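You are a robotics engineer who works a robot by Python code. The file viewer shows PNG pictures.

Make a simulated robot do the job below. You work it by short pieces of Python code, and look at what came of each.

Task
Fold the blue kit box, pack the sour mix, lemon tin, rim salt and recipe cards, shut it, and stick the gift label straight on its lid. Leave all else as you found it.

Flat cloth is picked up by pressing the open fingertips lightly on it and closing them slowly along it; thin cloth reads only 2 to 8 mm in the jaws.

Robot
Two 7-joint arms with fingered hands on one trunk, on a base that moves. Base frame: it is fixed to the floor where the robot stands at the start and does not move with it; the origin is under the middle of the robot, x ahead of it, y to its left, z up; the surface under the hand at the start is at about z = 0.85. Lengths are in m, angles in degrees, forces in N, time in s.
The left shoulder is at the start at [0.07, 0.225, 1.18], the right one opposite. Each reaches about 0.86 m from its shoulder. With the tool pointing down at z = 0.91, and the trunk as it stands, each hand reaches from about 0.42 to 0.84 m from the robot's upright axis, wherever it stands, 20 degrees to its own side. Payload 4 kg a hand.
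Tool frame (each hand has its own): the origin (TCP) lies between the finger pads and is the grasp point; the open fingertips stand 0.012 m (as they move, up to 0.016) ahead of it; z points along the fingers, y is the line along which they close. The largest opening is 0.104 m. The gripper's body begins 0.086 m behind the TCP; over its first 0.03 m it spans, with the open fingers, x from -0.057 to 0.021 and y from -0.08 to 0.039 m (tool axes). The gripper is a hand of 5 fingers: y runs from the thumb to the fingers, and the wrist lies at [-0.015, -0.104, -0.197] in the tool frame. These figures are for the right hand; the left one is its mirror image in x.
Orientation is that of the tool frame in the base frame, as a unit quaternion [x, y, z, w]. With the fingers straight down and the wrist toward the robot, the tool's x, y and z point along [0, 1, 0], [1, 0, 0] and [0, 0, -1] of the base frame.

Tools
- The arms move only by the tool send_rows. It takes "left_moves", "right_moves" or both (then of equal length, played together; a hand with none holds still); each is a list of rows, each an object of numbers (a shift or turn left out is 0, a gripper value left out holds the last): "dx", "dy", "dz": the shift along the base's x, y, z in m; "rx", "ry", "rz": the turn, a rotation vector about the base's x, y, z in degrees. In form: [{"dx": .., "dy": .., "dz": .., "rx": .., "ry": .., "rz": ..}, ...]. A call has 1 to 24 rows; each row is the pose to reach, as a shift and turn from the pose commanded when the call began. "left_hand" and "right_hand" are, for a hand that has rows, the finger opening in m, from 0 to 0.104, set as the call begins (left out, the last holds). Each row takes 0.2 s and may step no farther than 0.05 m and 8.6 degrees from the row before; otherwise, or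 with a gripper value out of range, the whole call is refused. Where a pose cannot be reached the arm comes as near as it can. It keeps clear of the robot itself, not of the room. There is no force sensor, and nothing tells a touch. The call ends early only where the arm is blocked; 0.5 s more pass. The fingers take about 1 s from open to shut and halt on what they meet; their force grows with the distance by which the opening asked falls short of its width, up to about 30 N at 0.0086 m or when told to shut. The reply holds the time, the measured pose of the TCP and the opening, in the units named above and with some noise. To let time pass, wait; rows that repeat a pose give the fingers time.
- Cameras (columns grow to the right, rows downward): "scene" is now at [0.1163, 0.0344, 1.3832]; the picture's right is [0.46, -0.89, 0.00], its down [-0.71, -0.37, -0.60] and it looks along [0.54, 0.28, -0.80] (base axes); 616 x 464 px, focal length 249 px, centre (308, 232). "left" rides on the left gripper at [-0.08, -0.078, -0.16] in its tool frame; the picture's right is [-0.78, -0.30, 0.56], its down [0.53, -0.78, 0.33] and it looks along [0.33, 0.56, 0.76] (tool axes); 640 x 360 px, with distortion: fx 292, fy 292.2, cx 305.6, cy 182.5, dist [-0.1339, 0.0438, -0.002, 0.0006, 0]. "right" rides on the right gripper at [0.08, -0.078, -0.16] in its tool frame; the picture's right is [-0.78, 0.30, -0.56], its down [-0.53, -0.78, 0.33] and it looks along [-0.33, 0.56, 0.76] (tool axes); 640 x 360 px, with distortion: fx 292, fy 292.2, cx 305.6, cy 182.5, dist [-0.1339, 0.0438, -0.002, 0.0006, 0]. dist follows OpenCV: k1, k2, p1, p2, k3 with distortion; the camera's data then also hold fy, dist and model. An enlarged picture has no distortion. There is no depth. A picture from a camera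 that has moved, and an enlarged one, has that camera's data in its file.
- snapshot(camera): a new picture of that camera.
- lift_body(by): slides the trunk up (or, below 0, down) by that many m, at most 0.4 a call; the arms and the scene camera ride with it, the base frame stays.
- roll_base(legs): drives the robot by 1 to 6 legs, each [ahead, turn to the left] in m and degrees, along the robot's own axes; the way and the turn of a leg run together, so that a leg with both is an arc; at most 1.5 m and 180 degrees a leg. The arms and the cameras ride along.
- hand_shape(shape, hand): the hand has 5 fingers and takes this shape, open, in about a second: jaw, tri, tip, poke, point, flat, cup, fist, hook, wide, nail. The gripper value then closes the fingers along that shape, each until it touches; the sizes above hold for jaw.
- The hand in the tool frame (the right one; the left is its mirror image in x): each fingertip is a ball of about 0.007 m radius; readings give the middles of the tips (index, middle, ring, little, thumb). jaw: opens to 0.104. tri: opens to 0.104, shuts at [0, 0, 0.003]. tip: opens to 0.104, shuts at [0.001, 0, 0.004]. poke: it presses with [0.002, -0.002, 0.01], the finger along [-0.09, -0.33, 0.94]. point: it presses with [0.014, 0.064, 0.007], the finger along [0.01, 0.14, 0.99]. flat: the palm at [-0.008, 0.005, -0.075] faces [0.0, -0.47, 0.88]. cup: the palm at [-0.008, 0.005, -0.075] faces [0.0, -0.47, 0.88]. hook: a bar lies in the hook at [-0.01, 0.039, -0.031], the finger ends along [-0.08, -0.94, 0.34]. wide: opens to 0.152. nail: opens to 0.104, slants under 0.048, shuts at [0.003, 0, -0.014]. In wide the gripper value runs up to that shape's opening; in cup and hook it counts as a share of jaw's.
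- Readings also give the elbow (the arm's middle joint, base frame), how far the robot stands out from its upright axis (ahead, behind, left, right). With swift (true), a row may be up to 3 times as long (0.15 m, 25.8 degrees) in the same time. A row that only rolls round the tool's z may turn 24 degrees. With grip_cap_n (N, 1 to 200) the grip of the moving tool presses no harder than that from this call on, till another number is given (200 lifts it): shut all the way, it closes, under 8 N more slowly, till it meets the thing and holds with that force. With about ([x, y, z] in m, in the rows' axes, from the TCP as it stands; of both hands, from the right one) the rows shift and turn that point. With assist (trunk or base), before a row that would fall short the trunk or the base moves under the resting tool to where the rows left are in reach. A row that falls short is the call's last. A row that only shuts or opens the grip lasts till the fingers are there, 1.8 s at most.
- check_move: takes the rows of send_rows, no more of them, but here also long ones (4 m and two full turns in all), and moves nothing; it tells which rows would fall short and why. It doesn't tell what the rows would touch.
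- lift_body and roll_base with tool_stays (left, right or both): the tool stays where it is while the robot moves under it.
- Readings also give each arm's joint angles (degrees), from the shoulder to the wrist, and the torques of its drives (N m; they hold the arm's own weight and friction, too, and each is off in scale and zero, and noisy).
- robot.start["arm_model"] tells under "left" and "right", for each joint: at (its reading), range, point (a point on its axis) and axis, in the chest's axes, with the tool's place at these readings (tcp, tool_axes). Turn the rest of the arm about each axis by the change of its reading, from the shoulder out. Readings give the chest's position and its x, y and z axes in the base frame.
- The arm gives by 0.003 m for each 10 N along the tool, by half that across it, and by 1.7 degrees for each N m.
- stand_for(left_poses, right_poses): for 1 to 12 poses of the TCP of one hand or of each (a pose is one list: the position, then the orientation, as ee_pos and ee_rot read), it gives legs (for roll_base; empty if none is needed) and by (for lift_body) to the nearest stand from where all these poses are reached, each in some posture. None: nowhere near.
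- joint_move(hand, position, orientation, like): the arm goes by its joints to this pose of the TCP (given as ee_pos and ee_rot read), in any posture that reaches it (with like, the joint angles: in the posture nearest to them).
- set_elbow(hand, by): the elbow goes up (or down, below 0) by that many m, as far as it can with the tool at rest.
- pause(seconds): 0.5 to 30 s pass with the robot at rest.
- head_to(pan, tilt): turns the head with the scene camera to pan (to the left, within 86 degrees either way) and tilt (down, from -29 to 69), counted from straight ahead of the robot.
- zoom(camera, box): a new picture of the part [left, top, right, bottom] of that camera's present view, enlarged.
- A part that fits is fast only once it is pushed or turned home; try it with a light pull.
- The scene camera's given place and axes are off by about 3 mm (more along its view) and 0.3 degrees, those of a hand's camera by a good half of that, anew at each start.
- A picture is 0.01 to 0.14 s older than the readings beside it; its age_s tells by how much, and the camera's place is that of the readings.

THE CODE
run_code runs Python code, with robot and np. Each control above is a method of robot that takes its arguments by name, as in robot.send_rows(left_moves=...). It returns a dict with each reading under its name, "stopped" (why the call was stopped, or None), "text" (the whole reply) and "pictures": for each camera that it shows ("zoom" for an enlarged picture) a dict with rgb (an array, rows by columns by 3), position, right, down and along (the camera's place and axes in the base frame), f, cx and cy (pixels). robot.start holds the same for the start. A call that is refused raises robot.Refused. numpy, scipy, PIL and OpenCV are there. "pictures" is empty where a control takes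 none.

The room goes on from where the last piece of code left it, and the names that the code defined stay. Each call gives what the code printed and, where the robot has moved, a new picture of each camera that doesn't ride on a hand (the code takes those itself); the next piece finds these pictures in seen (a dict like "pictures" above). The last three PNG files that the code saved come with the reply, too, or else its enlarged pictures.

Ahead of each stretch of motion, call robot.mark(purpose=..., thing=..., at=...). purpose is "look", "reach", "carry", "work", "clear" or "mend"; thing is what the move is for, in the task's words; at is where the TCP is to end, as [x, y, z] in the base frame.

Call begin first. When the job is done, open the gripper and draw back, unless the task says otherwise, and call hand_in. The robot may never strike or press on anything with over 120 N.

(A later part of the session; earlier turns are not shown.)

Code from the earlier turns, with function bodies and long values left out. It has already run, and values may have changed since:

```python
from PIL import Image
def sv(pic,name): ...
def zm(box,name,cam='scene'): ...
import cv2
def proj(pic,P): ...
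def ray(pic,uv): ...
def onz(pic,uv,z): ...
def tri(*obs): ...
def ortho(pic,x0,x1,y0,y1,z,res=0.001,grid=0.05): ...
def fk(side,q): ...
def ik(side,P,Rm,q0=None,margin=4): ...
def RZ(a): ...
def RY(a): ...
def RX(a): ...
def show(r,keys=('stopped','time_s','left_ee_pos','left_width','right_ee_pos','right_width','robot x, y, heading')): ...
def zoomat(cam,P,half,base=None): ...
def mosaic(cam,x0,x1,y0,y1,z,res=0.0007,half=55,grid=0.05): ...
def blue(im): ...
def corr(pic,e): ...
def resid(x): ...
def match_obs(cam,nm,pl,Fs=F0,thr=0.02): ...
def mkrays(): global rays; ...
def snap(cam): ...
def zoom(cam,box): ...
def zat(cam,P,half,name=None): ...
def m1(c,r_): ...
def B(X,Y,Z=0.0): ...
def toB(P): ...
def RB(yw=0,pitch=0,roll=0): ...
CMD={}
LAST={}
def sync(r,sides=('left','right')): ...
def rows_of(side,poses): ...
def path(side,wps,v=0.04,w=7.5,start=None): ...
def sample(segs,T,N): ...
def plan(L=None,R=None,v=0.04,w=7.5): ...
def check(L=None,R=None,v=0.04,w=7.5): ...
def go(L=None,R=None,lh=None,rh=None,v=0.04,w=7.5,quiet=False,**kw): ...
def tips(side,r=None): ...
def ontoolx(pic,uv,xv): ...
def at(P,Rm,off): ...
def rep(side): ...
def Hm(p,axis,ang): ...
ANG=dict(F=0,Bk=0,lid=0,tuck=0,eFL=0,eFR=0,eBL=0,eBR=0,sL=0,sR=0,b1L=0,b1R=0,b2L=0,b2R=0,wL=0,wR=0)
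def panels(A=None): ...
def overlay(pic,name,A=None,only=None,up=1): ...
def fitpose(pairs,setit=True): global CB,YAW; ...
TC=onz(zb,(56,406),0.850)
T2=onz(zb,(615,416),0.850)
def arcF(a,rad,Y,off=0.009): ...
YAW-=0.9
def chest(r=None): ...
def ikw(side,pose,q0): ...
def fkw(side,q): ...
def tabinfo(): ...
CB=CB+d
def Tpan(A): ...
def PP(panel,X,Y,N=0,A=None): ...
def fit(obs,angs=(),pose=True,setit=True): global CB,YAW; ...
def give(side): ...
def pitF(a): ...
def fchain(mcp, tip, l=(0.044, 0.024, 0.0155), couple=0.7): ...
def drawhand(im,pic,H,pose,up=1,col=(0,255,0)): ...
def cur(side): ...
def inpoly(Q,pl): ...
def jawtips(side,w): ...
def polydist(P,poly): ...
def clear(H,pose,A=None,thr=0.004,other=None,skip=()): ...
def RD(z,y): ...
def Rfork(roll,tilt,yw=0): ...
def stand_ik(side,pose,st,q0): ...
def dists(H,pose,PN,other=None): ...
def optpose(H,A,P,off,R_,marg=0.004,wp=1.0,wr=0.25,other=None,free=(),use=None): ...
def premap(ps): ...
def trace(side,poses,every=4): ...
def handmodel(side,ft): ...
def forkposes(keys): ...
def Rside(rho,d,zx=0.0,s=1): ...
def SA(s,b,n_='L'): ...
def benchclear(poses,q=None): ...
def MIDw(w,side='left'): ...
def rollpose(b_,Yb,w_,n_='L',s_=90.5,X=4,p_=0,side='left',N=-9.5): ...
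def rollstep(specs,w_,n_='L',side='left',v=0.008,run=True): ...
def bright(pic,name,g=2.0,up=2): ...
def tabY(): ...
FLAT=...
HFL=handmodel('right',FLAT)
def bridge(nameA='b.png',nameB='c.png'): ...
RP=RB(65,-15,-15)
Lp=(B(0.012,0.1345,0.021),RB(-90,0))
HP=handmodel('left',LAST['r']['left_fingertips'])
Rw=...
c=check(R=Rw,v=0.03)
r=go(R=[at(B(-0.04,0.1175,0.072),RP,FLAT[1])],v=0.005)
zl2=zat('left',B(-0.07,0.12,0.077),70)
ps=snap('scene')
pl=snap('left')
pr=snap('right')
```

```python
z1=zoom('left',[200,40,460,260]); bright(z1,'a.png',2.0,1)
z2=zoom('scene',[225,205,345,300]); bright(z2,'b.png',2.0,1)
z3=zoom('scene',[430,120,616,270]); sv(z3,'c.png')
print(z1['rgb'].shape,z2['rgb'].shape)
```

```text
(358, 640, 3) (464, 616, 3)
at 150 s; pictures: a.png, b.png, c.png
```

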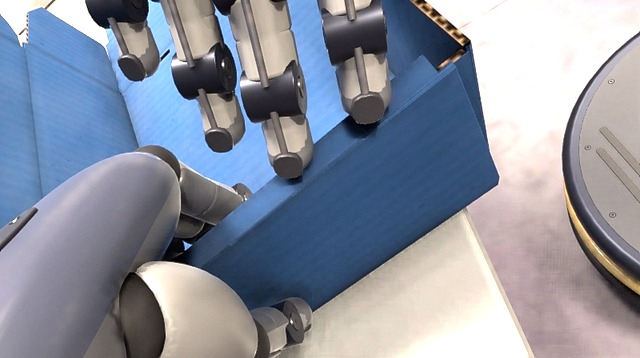

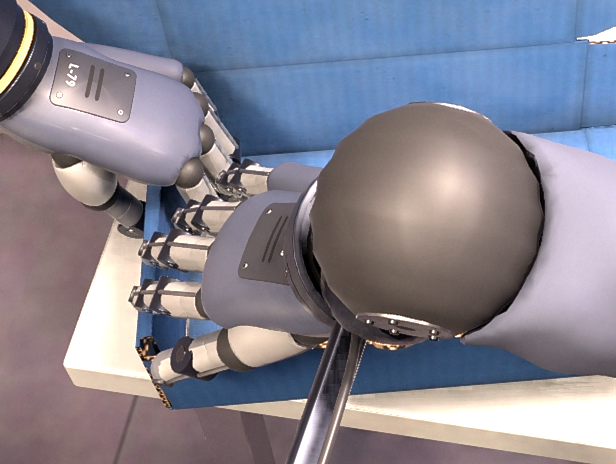

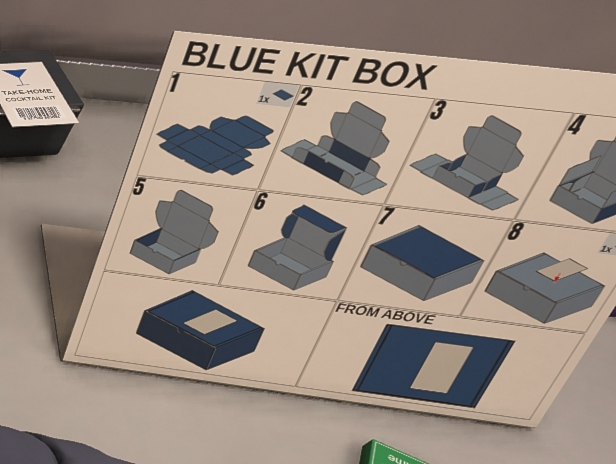

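```python
z2=zoom('scene',[245,255,285,285]); bright(z2,'b.png',2.2,1)
z1=zoom('left',[320,40,440,110]); bright(z1,'a.png',2.5,1)
print(tabY()[:2]); give('left'); give('right'); rep('left'); rep('right')
```

```text
(array([-32. ,  95.2,  -1. ]), 4168)
left give tool mm [ 1.  -1.9 -0.1] rot tool deg [ 0.    0.   -0.24] box mm [1.  1.9 0.1]
right give tool mm [-2.6 -1.  -7.1] rot tool deg [-2.55 -0.16  0.55] box mm [1.  0.6 7.5]
left tips box [[6.1, 118.0, 18.8], [11.7, 135.8, 20.0]] tool [[-0.0069, 0.0183, 0.0023], [-0.0013, 0.0006, 0.0011]] tq [11.2, 2.9, 4.02, 6.34, 1.44, 0.47, 0.15]
right tips box [[-62.5, 123.2, 87.7], [-109.6, 101.7, 106.0]] tool [[0.011, 0.1, -0.0283], [0.0411, 0.0577, -0.0462]] tq [8.1, 0.02, 1.72, 0.81, 0.18, -0.31, -0.12]
at 150 s; pictures: b.png, a.png
```

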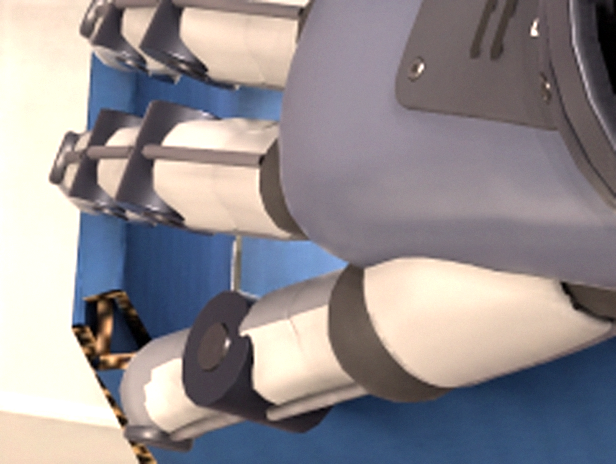

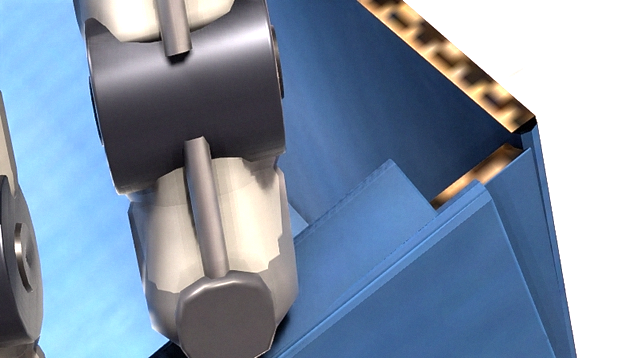

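```python
robot.mark(purpose='clear',thing='left side wall of the blue kit box',at=CMD['left'][0].tolist())
r=go(L=[(CMD['left'][0],CMD['left'][1])],lh=0.055)
rep('left'); give('right')
z2=zoom('scene',[245,255,285,285]); bright(z2,'b.png',2.2,1)
z1=zoom('left',[200,40,460,260]); bright(z1,'a.png',2.0,1)
```

```text
left N 1 box [ 13.1 134.9  21. ] err [1.  0.6 0. ] 0.2deg w 0.055 q [21.9, 32.4, -23.7, 94.5, 70.8, -83.9, -61.3]
left tips box [[6.5, 100.8, 17.1], [12.8, 171.0, 18.1]] tool [[-0.0067, 0.0341, 0.0039], [-0.0002, -0.0361, 0.0029]] tq [11.75, 4.72, 4.43, 5.54, 0.74, 0.35, 0.0]
right give tool mm [-2.4  0.1 -7.5] rot tool deg [-2.93  0.29  1.  ] box mm [1.2 1.7 7.6]
at 152 s; pictures: scene, b.png, a.png
```

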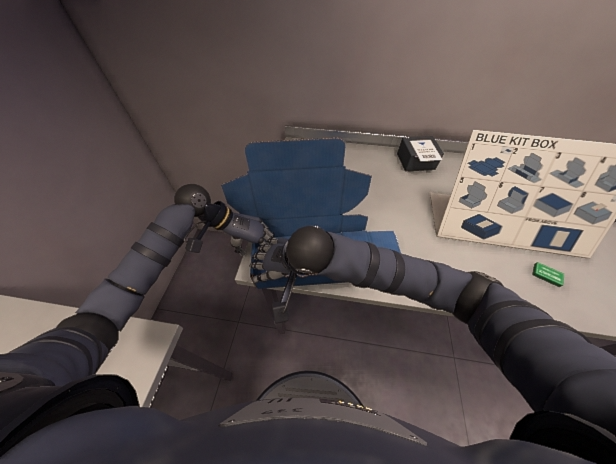

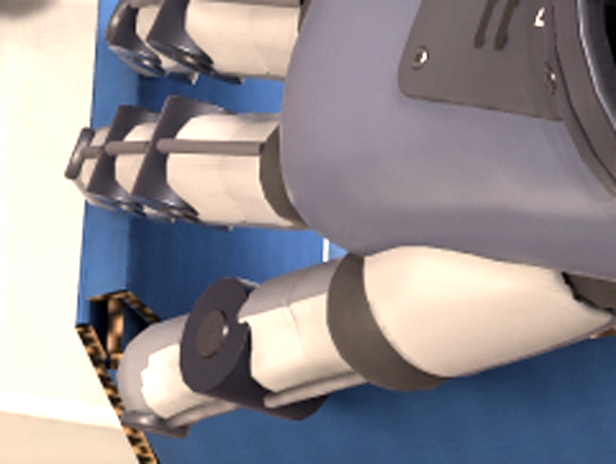

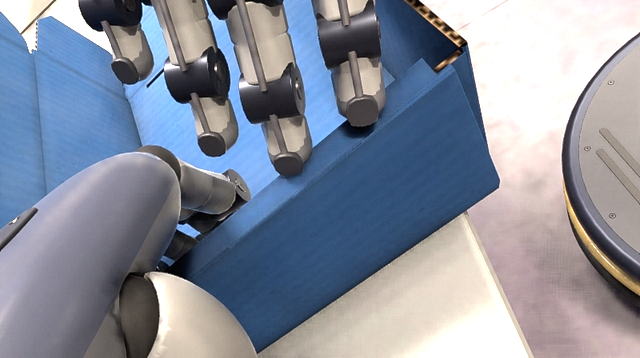

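```python
z1=zoom('scene',[375,222,415,262]); bright(z1,'a.png',1.6,1)
z2=zoom('right',[280,310,380,360]); bright(z2,'b.png',2.0,1)
z3=zoom('left',[225,75,285,115]); bright(z3,'c.png',2.0,1)
print(z1['rgb'].shape,z2['rgb'].shape,z3['rgb'].shape)
```

```text
(464, 616, 3) (358, 640, 3) (358, 640, 3)
at 152 s; pictures: a.png, b.png, c.png
```

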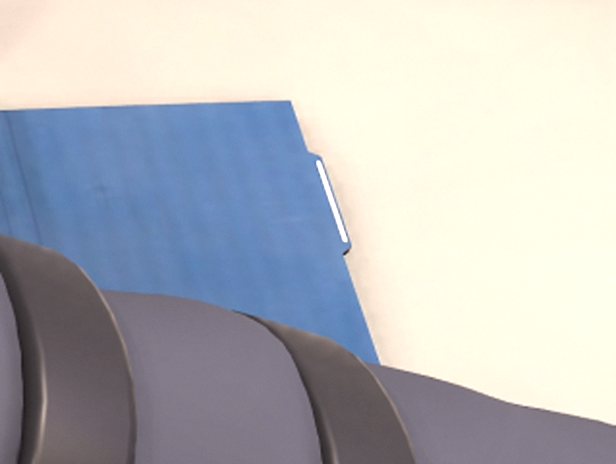

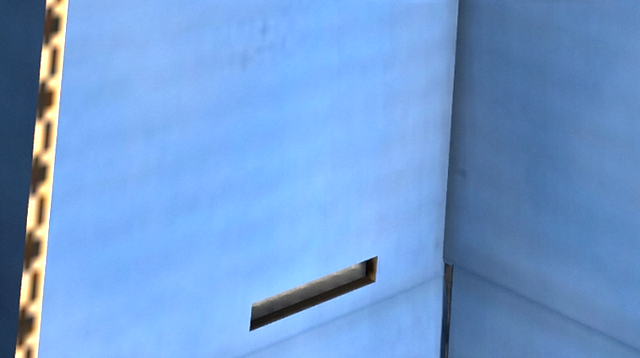

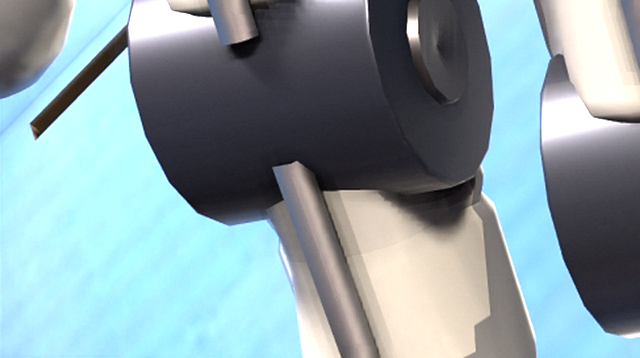

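```python
zA=zoom('scene',[240,255,280,293]); bright(zA,'a.png',2.2,1)
zB=zoom('left',[360,35,460,165]); bright(zB,'b.png',2.5,1)
zC=zoom('scene',[215,130,415,300]); overlay(zC,'c.png')
print(zA['rgb'].shape,zB['rgb'].shape,zC['rgb'].shape)
for c in (zA,zB): print(np.round(toB(c['position'])*1000),c['f'])
print(np.round(toB(snap('right')['position'])*1000))
```

```text
(464, 616, 3) (358, 640, 3) (464, 616, 3)
[-349.  -17.  622.] 3038.5
[-67. 209. 180.] 751.4
[-213.   31.  234.]
at 152 s; pictures: a.png, b.png, c.png
```

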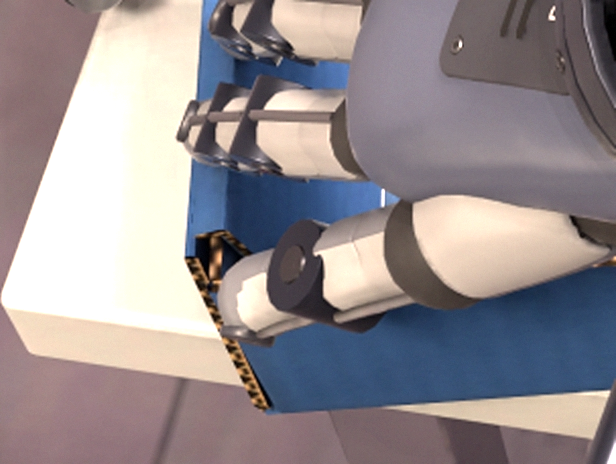

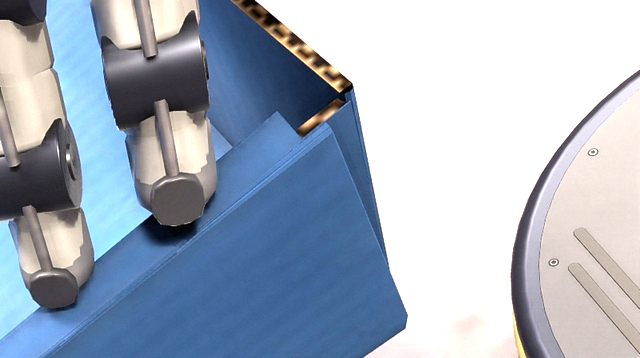

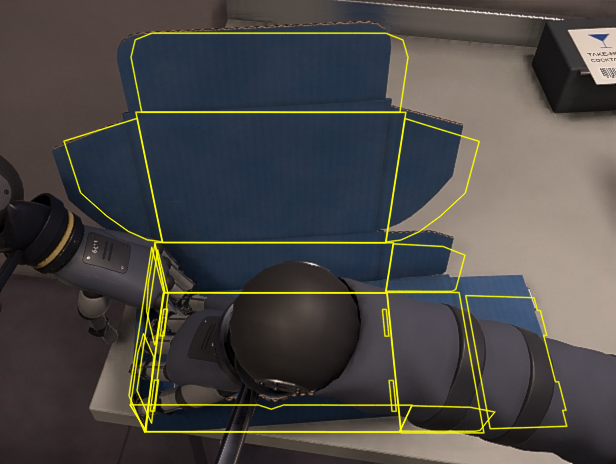

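```python
obs=[(zC,np.array([523,275.]),'iR',(76,-287)),(zA,np.array([268,410.]),'F',(-82.2,123)),(zA,np.array([190,258.]),'F',(-160,123)),(zB,np.array([350,88.]),'F',(-160,123)),
(z2,np.array([377,257.]),'base',(60.3,-117.7)),(z2,np.array([375,282.]),'base',(60.3,-121.9)),(z2,np.array([252,305.]),'base',(26.3,-117.7)),(z2,np.array([250,331.]),'base',(26.3,-121.9)),
(z1,np.array([291,101.]),'iR',(76,-287))]
fit(obs,['F'])
def tb(*o): 
    p=tri(*o); p=p[0] if isinstance(p,tuple) else p; return np.round(toB(p)*1000,1)
print('F top',tb((zA,(190,258)),(zB,(350,88))))
print('bridge inner',tb((zA,(223,231)),(zB,(277,112))))
print('bridge outer',tb((zA,(194,236)),(zB,(300,137))))
print('outer top',tb((zA,(187,256)),(zB,(327,123))))
print('tab',np.round(toB(onz(zA,(383,200),0.852))*1000,1))
rep('left');rep('right'); print(np.round([toB(p)*1000 for p in tips('left')],1)); print(np.round([toB(p)*1000 for p in tips('right')],1))
overlay(zA,'a.png'); overlay(zB,'b.png'); overlay(zC,'c.png')
```

```text
pose [ 0.2424  0.377  17.9002] {'F': np.float64(82.4)} res [-2.7 -0.1  2.  -4.2  3.9  4.6 -2.3  3.  -2.2 -0.  -2.2 -0.6 -2.  -0.3
 -2.  -0.7 -1.9  0. ]
F top [-92.2 126.5  82.8]
bridge inner [-84.4 120.   80.7]
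bridge outer [-84.4 126.   79.3]
outer top [-88.5 127.1  79.1]
tab [-37.8 101.1   0. ]
left tips box [[2.0, 99.1, 17.1], [13.1, 168.7, 18.1]] tool [[-0.0067, 0.0341, 0.0039], [-0.0002, -0.0361, 0.0029]] tq [11.75, 4.72, 4.43, 5.54, 0.74, 0.35, 0.0]
right tips box [[-65.7, 123.7, 85.2], [-113.0, 109.2, 107.0]] tool [[0.0116, 0.0971, -0.024], [0.0411, 0.0577, -0.0462]] tq [7.1, 0.13, 1.52, 0.78, 0.95, -0.93, -0.47]
[[  2.   99.1  17.1]
 [ 19.7  97.4  17.2]
 [ 36.3  95.2  19.6]
 [ 50.1  93.7  32.2]
 [ 13.1 168.7  18.1]]
[[ -65.7  123.7   85.2]
 [ -42.5  119.1   83.2]
 [ -27.4  104.9   96. ]
 [ -19.3   79.6  116.7]
 [-113.   109.2  107. ]]
at 152 s; pictures: a.png, b.png, c.png
```

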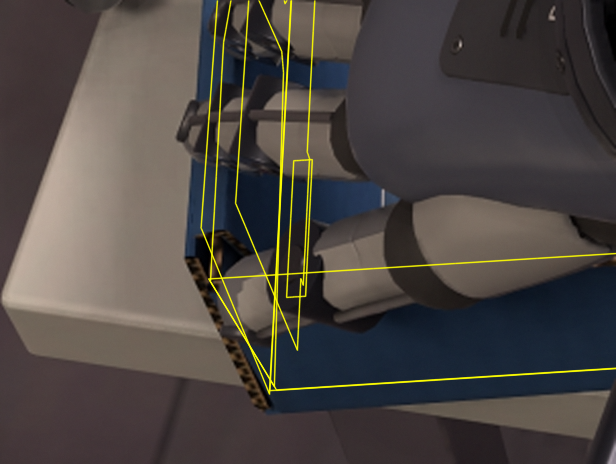

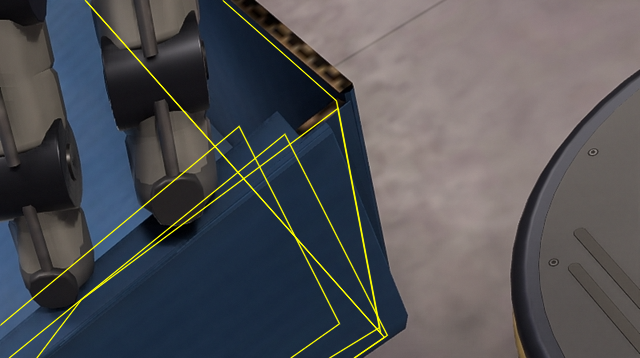

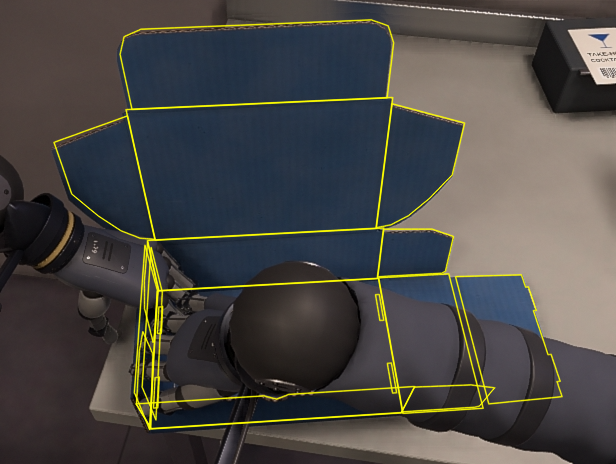

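```python
obs=[(zC,np.array([523,275.]),'iR',(76,-287)),(zA,np.array([266,408.]),'sL',(-83,124.5)),(zA,np.array([192,258.]),'sL',(-83,204)),(zB,np.array([327,123.]),'sL',(-83,204)),(zB,np.array([350,88.]),'F',(-160,123)),(zA,np.array([215,288.]),'F',(-160,123)),
(z2,np.array([377,257.]),'base',(60.3,-117.7)),(z2,np.array([375,282.]),'base',(60.3,-121.9)),(z2,np.array([252,305.]),'base',(26.3,-117.7)),(z2,np.array([250,331.]),'base',(26.3,-121.9)),
(z1,np.array([291,101.]),'iR',(76,-287))]
fit(obs,['F','sL'])
print('F top',tb((zA,(215,288)),(zB,(350,88))))
print('bridge inner',tb((zA,(223,231)),(zB,(277,112))))
print('bridge outer',tb((zA,(194,236)),(zB,(300,137))))
print('outer top',tb((zA,(187,256)),(zB,(327,123))))
print('outer bottom',tb((zA,(264,408)),(zB,(407,325))))
print('index cap',tb((zA,(188,122)),(zB,(177,198))))
print(np.round([toB(p)*1000 for p in tips('right')],1))
print(np.round(FLAT,4)); print(LAST['r']['right_fingertips'])
zD=zoom('left',[340,50,420,130]); bright(zD,'a.png',2.5,1)
zE=zoom('scene',[246,268,266,283]); bright(zE,'b.png',2.5,1)
print(zD['f'],zE['f'])
```

```text
pose [ 0.2407  0.3756 18.5537] {'F': np.float64(83.0), 'sL': np.float64(87.1)} res [-3.2 -1.2  2.5  0.4 -0.5 -1.9 -2.2  2.  -1.  -0.2  0.6  0.8 -2.7  0.3
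 -2.7 -0.3 -2.6  0.5 -2.6  0.1 -2.4 -1. ]
F top [-91.5 123.8  76.6]
bridge inner [-81.  121.8  80.7]
bridge outer [-80.9 127.7  79.3]
outer top [-85.1 128.9  79.1]
outer bottom [-83.8 127.3   1.2]
index cap [-60.3 128.5  87.7]
[[ -62.3  125.2   85.2]
 [ -39.2  120.4   83.2]
 [ -24.2  105.9   96. ]
 [ -16.4   80.6  116.7]
 [-109.7  111.3  107. ]]
[[ 0.0121  0.0969 -0.0248]
 [-0.0109  0.106  -0.0203]
 [-0.0337  0.0964 -0.0238]
 [-0.0544  0.0752 -0.0362]
 [ 0.0398  0.0573 -0.0476]]
[[0.0116, 0.0971, -0.024], [-0.01, 0.1047, -0.0179], [-0.0324, 0.0971, -0.0238], [-0.0554, 0.0751, -0.0349], [0.0411, 0.0577, -0.0462]]
1225.4 3981.5
at 152 s; pictures: a.png, b.png
```

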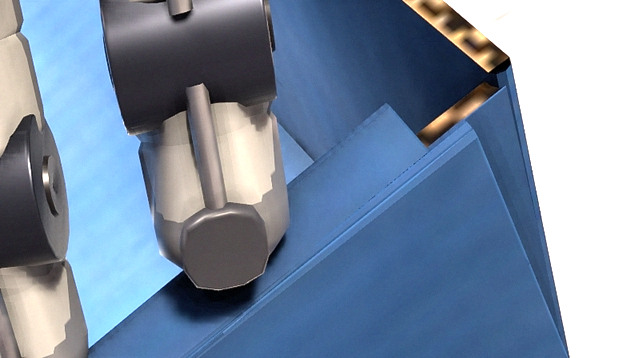

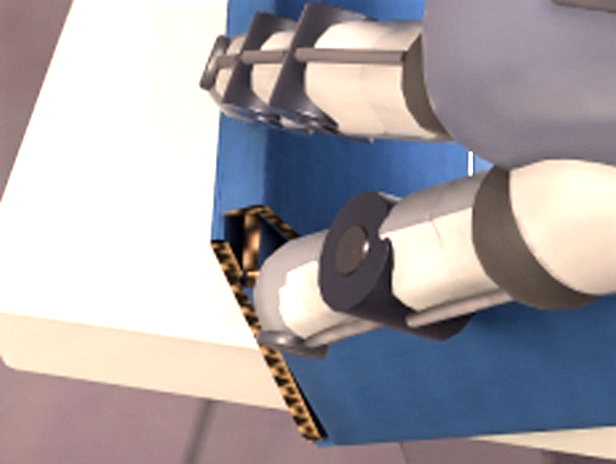

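```python
tabinfo()
a,b=toB(TC),toB(T2); print('table edge X at Y=122:',1000*(a[0]+(b[0]-a[0])*(0.122-a[1])/(b[1]-a[1])))
print('cmd right',np.round(toB(CMD['right'][0]+CMD['right'][1]@FLAT[1])*1000,1),'cmd left',np.round(toB(CMD['left'][0])*1000,1))
```

```text
table corner [-52. 187.  -2.] front pt [-136. -160.   -2.] left pt [118. 147.  -2.]
table edge X at Y=122: -67.92899422668194
cmd right [-39.9 120.3  72. ] cmd left [ 13.3 133.   21. ]
at 152 s; pictures: none, as the robot has not moved
```

```python
RPc=CMD['right'][1]
pR=at(B(-0.039,0.1168,0.059),RPc,FLAT[1])
robot.mark(purpose='work',thing='left side wall of the blue kit box',at=pR[0].tolist())
r=go(L=[CMD['left']],R=[pR],lh=0.072,v=0.005)
give('right'); print(np.round([toB(p)*1000 for p in tips('right')],1)); print(r['right_fingertips'],r['right_joint torques']); rep('left')
zD2=zoom('left',[340,50,420,130]); bright(zD2,'a.png',2.5,1)
zE2=zoom('scene',[246,268,266,283]); bright(zE2,'b.png',2.5,1)
```

```text
left N 3 box [ 14.  133.6  21.2] err [0.5 0.7 0.2] 0.2deg w 0.0706 q [21.9, 32.4, -23.7, 94.4, 70.8, -83.9, -61.3]
right N 3 box [-94.1  30.7  77.1] err [ 1.2  6.  12.3] 4.9deg w 0.0 q [43.6, 13.4, -73.6, 115.5, 29.1, -86.8, 9.6]
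right give tool mm [ -3.5   2.7 -13. ] rot tool deg [-4.82  0.19  0.89] box mm [ 3.1  5.3 12.3]
[[ -60.4  127.1   82.5]
 [ -38.1  126.7   81. ]
 [ -22.6  106.5   90.8]
 [ -14.8   80.7  111. ]
 [-108.3  110.7  100.7]]
[[0.0113, 0.098, -0.0267], [-0.0078, 0.1087, -0.0221], [-0.0324, 0.0971, -0.0238], [-0.0554, 0.0751, -0.0349], [0.0411, 0.0577, -0.0462]] [4.32, 4.35, -1.5, -2.08, 0.8, -2.57, -0.35]
left tips box [[4.8, 90.5, 16.6], [17.3, 178.0, 18.0]] tool [[-0.0058, 0.0437, 0.0046], [-0.0001, -0.0445, 0.0032]] tq [11.54, 4.39, 4.09, 5.69, 0.84, 0.37, -0.04]
at 154 s; pictures: scene, a.png, b.png
```

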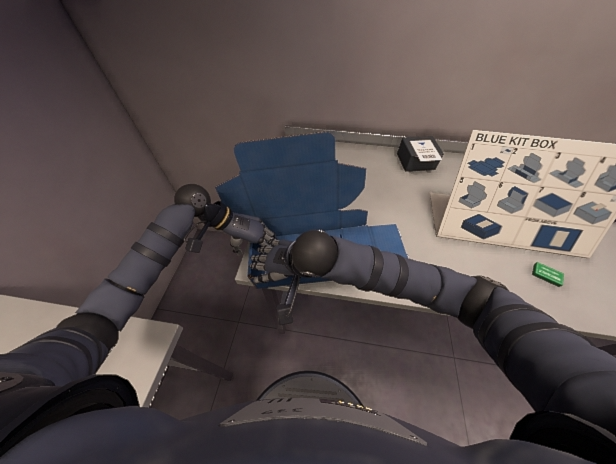

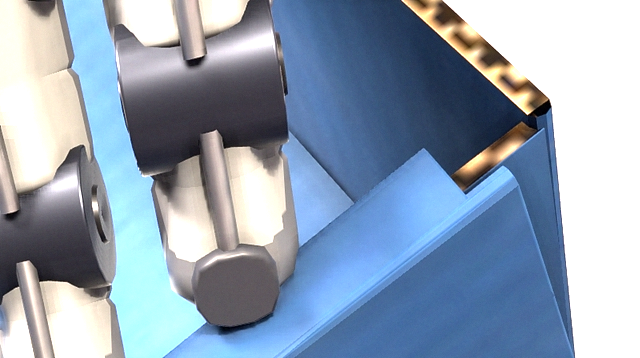

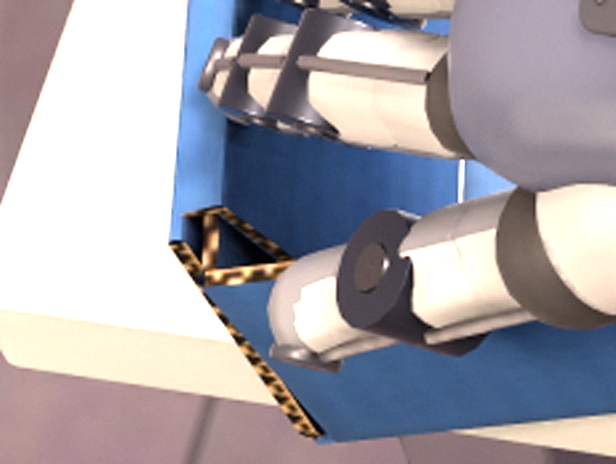

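```python
print('before'); 
for nm,a,b in [('inner',(259,206),(387,104)),('outer',(223,212),(426,147)),('top',(211,241),(466,122))]: print(nm,tb((zE,a),(zD,b)))
print('now')
for nm,a,b in [('inner',(218,207),(424,148)),('outer',(182,214),(466,194)),('top',(169,242),(503,166))]: print(nm,tb((zE2,a),(zD2,b)))
print('tab',np.round(toB(onz(zE2,(461,180),0.853))*1000,1))
zC=zoom('scene',[210,125,420,300]); overlay(zC,'c.png')
zL=snap('left'); bright(zL,'a.png',2,2)
zR=snap('right'); bright(zR,'b.png',2,2)
```

```text
before
inner [-81.  122.   80.9]
outer [-80.8 127.8  79.1]
top [-85.1 129.1  79.3]
now
inner [-80.8 128.4  80.2]
outer [-80.7 134.3  78.2]
top [-85.  135.5  78.9]
tab [-38.2 103.9   1. ]
at 154 s; pictures: c.png, a.png, b.png
```

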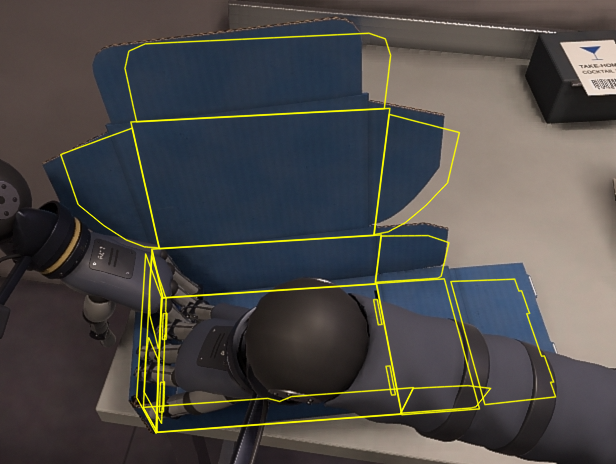

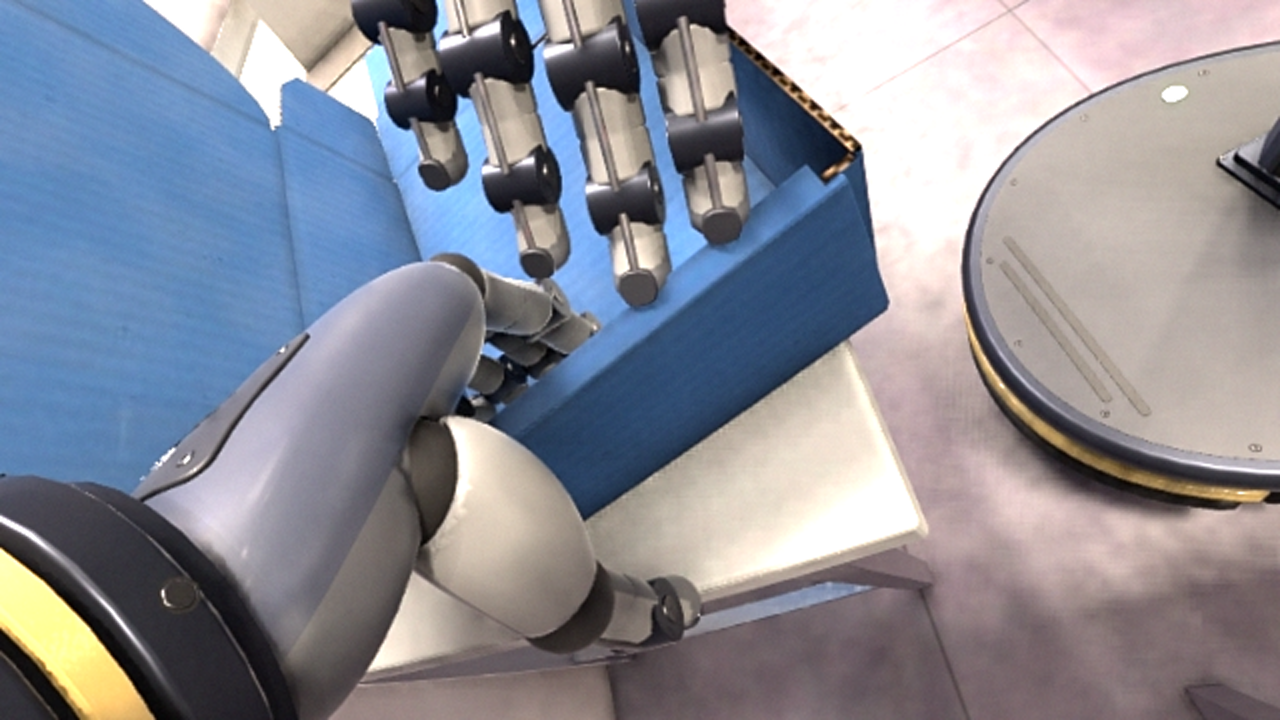

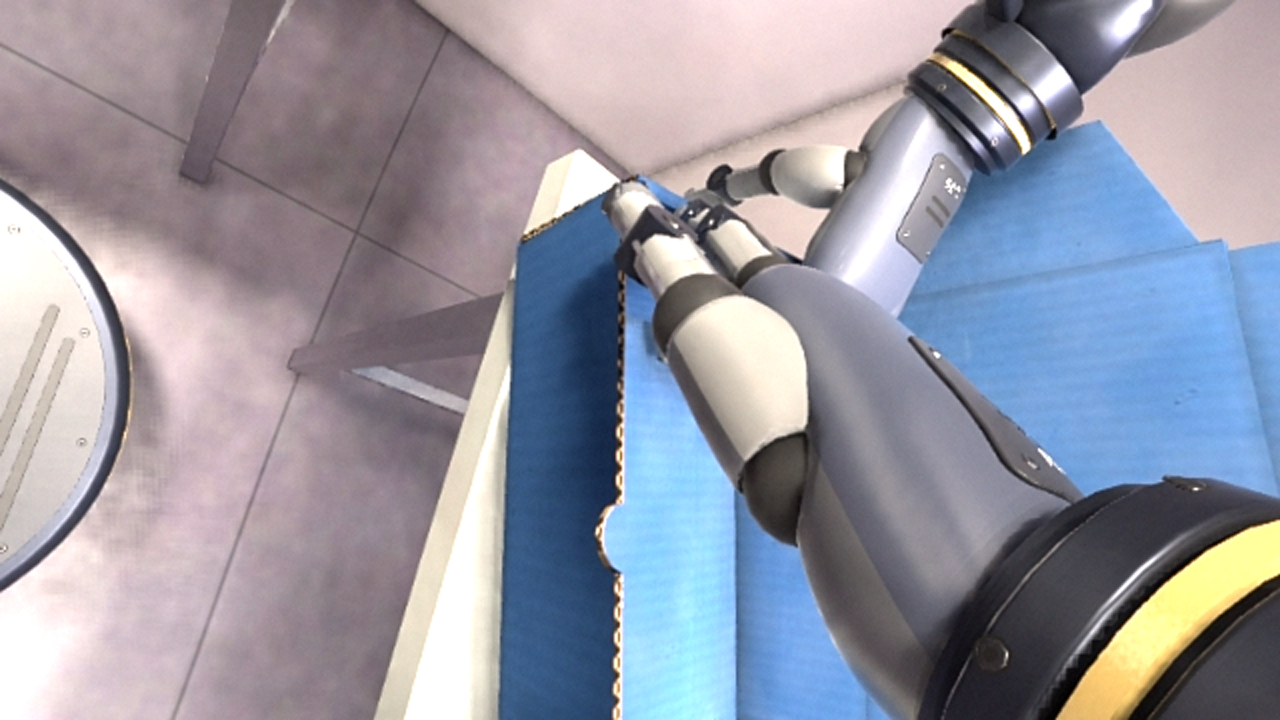

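```python
CAMO={'right':np.array([0.08,-0.078,-0.16]),'left':np.array([-0.08,-0.078,-0.16])}
CAMA={'right':np.array([-0.33,0.56,0.76]),'left':np.array([0.33,0.56,0.76])}
def los(H,pose,side,P,others=()):
    c=pose[0]+pose[1]@CAMO[side]; d=P-c; L_=np.linalg.norm(d); d/=L_; out=[]
    for H_,ps in [(H,pose)]+list(others):
        W=ps[0]+H_[0]@ps[1].T; t=np.clip((W-c)@d,0.04,L_); dist=np.linalg.norm(W-(c+t[:,None]*d),axis=1)-H_[1]; k=dist.argmin(); out.append((round(dist[k]*1000),H_[2][k]))
    return np.round(toB(c)*1000),round(L_,3),round(np.degrees(np.arccos(d@(pose[1]@CAMA[side])))),out
HLc=handmodel('left',np.array(LAST['r']['left_fingertips']))
A0={**SA(90,168)}
for yw in (50,65,80):
  for pt in (-25,-10):
    for X,Y,Z in [(-0.0,0.03,0.03),(0.02,0.0,0.02)]:
        ps=at(B(X,Y,Z),RB(yw,pt,0),FLAT[1])
        print(yw,pt,(X,Y,Z),los(HFL,ps,'right',B(-0.043,0.119,0),[(HLc,CMD['left'])]),'|',clear(HFL,ps,A0,0.008,(HLc,CMD['left'])))
```

```text
50 -25 (-0.0, 0.03, 0.03) (array([-139.,    6.,  234.]), np.float64(0.277), 28, [(24, 'cam'), (49, 'i3')]) | 
50 -25 (0.02, 0.0, 0.02) (array([-119.,  -24.,  224.]), np.float64(0.277), 35, [(23, 'cam'), (48, 'i2')]) | 
50 -10 (-0.0, 0.03, 0.03) (array([-171.,  -32.,  200.]), np.float64(0.281), 26, [(24, 'cam'), (50, 'i3')]) | 
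50 -10 (0.02, 0.0, 0.02) (array([-151.,  -62.,  190.]), np.float64(0.283), 33, [(23, 'cam'), (49, 'i3')]) | 
65 -25 (-0.0, 0.03, 0.03) (array([-128.,  -29.,  234.]), np.float64(0.29), 29, [(24, 'cam'), (48, 'i3')]) | 
65 -25 (0.02, 0.0, 0.02) (array([-108.,  -59.,  224.]), np.float64(0.294), 36, [(23, 'cam'), (45, 'i2')]) | 
65 -10 (-0.0, 0.03, 0.03) (array([-149.,  -74.,  200.]), np.float64(0.297), 27, [(24, 'cam'), (49, 'i3')]) | 
65 -10 (0.02, 0.0, 0.02) (array([-129., -104.,  190.]), np.float64(0.305), 33, [(23, 'cam'), (47, 'i3')]) | 
80 -25 (-0.0, 0.03, 0.03) (array([-108.,  -60.,  234.]), np.float64(0.302), 30, [(24, 'cam'), (45, 'i2')]) | 
80 -25 (0.02, 0.0, 0.02) (array([-88., -90., 224.]), np.float64(0.31), 36, [(23, 'cam'), (42, 'i2')]) | 
80 -10 (-0.0, 0.03, 0.03) (array([-117., -109.,  200.]), np.float64(0.312), 26, [(24, 'cam'), (46, 'i2')]) | 
80 -10 (0.02, 0.0, 0.02) (array([ -97., -139.,  190.]), np.float64(0.324), 33, [(23, 'cam'), (43, 'i2')]) |
at 154 s; pictures: none, as the robot has not moved
```

```python
Rv=RB(68,-15,0)
W=[at(B(-0.039,0.112,0.100),RPc,FLAT[1]),at(B(-0.005,0.05,0.095),RB(66,-15,-6),FLAT[1]),at(B(0.015,0.015,0.024),Rv,FLAT[1])]
for p in W: print(clear(HFL,p,A0,0.008,(HLc,CMD['left'])))
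robot.mark(purpose='look',thing='left tabs of the blue kit box',at=W[-1][0].tolist())
r=go(R=W,v=0.025)
pr=snap('right'); bright(pr,'a.png',2,2)
zt=zat('right',B(-0.043,0.11,0.0),55); bright(zt,'b.png',2.2,1)
zE3=zoom('scene',[240,255,280,293]); bright(zE3,'c.png',2.2,1)
```

```text
right N 8 box [-33.4 -79.7  33.3] err [1.7 1.6 1.5] 0.1deg w 0.0961 q [43.8, 24.4, -61.1, 98.4, 56.1, -78.8, -17.2]
at 156 s; pictures: scene, a.png, b.png, c.png
```

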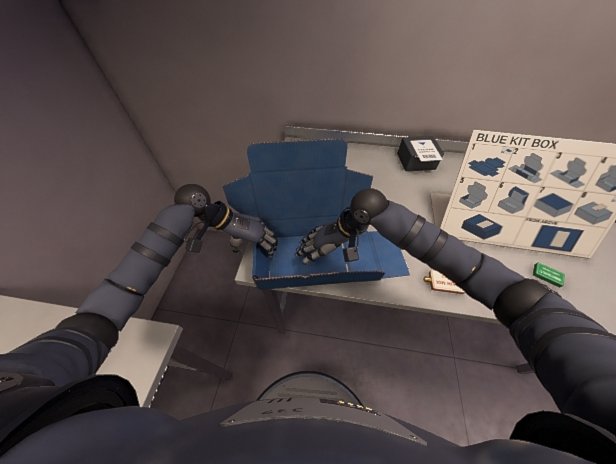

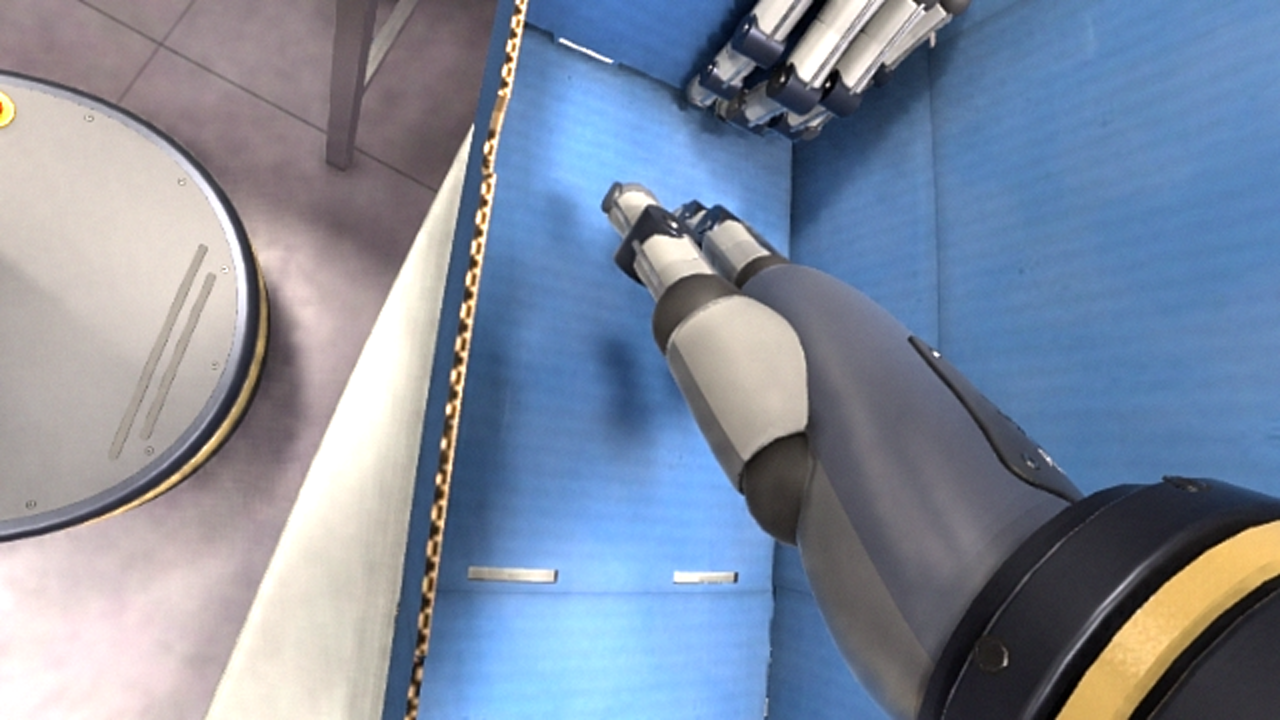

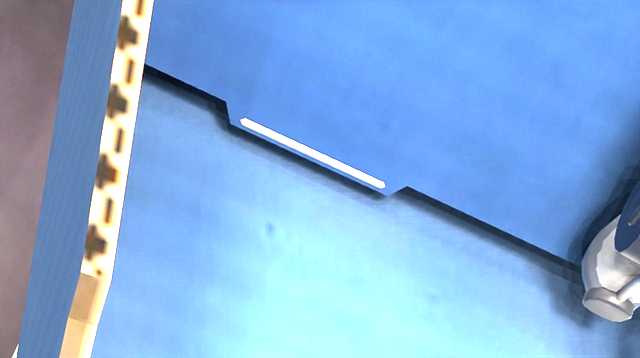

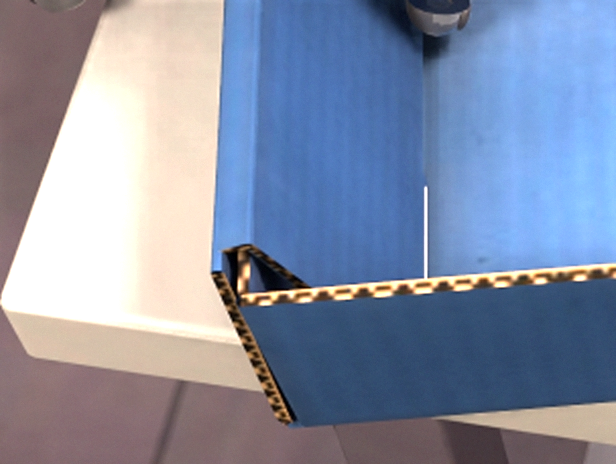

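```python
zs=zoom('right',[215,250,395,330]); bright(zs,'a.png',1.6,1)
zL=zoom('left',[340,30,470,190]); bright(zL,'b.png',2.5,1)
zC=zoom('scene',[210,125,420,300]); overlay(zC,'c.png')
print('bead far end',tb((zt,(385,186)),(zE3,(426,186))))
rep('left')
```

```text
bead far end [-34.5  92.1   8.4]
left tips box [[5.3, 90.1, 16.9], [17.8, 177.6, 18.3]] tool [[-0.0058, 0.0437, 0.0046], [-0.0001, -0.0445, 0.0032]] tq [11.43, 4.13, 4.4, 5.54, 0.77, 0.34, 0.0]
at 156 s; pictures: a.png, b.png, c.png
```

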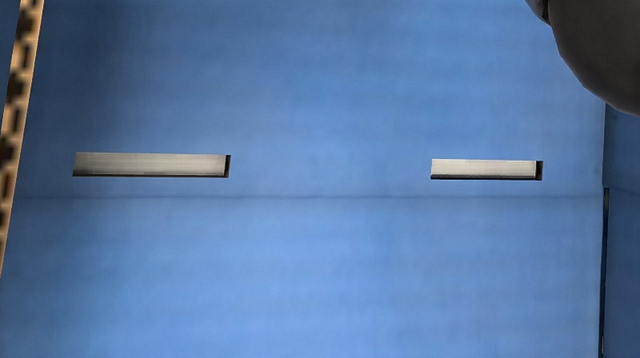

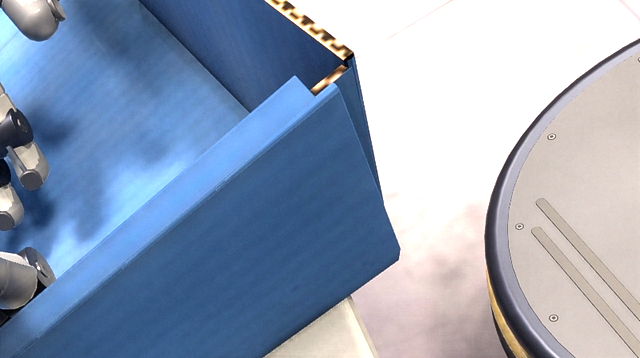

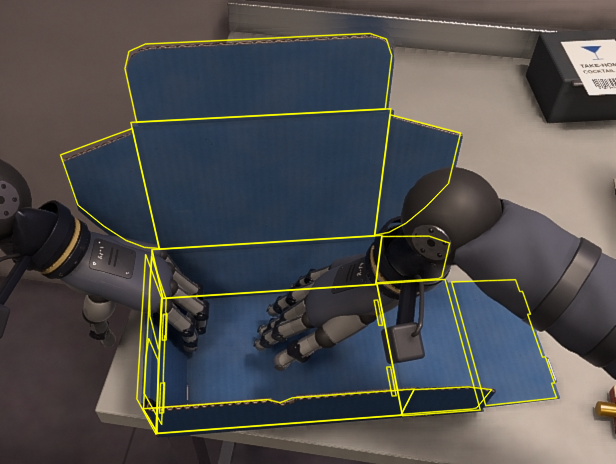

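```python
A_=np.array
obs=[(zs,A_([75,152.]),'base',(-60.3,-117.7)),(zs,A_([231,155.]),'base',(-26.3,-117.7)),(zs,A_([229,178.]),'base',(-26.3,-121.9)),(zs,A_([432,159.]),'base',(26.3,-117.7)),(zs,A_([543,161.]),'base',(60.3,-117.7)),(zs,A_([543,180.]),'base',(60.3,-121.9)),
(zE3,A_([291,424.]),'sL',(-83,124.5)),(zE3,A_([217,273.]),'sL',(-83,204)),(zE3,A_([243,300.]),'F',(-160,123)),(zL,A_([351,55.]),'F',(-160,123)),(zL,A_([331,84.]),'sL',(-83,204))]
fit(obs,['F','sL'])
print('inner',tb((zE3,(250,244)),(zL,(295,75))),'outer',tb((zE3,(222,249)),(zL,(315,96))),'top',tb((zE3,(213,272)),(zL,(334,84))),'bottom',tb((zE3,(286,424)),(zL,(399,257))))
print('bead far end',tb((zt,(385,186)),(zE3,(426,186))))
rep('left'); print(np.round(toB(CMD['left'][0])*1000,1))
overlay(zt,'a.png',only=['slotL-1','base'])
```

```text
pose [ 0.24    0.3731 19.6639] {'F': np.float64(84.2), 'sL': np.float64(87.9)} res [ 0.9  1.2  0.1  0.7  0.1 -0.1 -0.4 -0.1 -0.9 -0.6 -1.1 -1.2  0.9  0.8
 -0.3 -1.1 -0.9  0.7 -0.6  0.2 -0.5  0.2]
inner [-79.7 120.6  80.2] outer [-79.5 126.5  78.2] top [-83.8 127.9  78.2] bottom [-82.6 126.6  -0.3]
bead far end [-31.2  94.8   8.4]
left tips box [[8.6, 92.0, 16.9], [22.8, 179.3, 18.3]] tool [[-0.0058, 0.0437, 0.0046], [-0.0001, -0.0445, 0.0032]] tq [11.43, 4.13, 4.4, 5.54, 0.77, 0.34, 0.0]
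[ 17.4 134.8  21. ]
at 156 s; pictures: a.png
```

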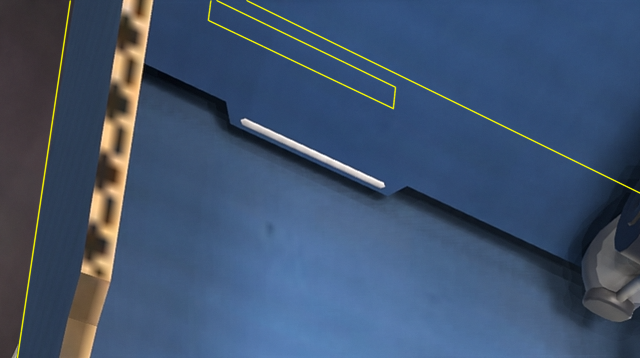

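```python
zz=zoom('scene',[335,225,415,285]); bright(zz,'a.png',2.0,2)
def boxortho(pic,X0,X1,Y0,Y1,Z,res):
    xs=np.arange(X1,X0,-res);ys=np.arange(Y1,Y0,-res); X,Y=np.meshgrid(xs,ys,indexing='ij')
    P=CB+np.stack([X.ravel(),Y.ravel(),np.full(X.size,Z)],-1)@RZ(YAW).T; uv,_=proj(pic,P)
    return cv2.remap(np.asarray(pic['rgb']).astype(np.uint8),uv[:,0].reshape(X.shape).astype(np.float32),uv[:,1].reshape(X.shape).astype(np.float32),cv2.INTER_CUBIC),xs,ys
im,xs,ys=boxortho(zz,-0.09,0.09,-0.30,-0.11,-0.0005,0.0002); Image.fromarray(np.clip(im*2.0,0,255).astype(np.uint8)).save('b.png'); print(im.shape)
```

```text
(900, 950, 3)
at 156 s; pictures: a.png, b.png
```

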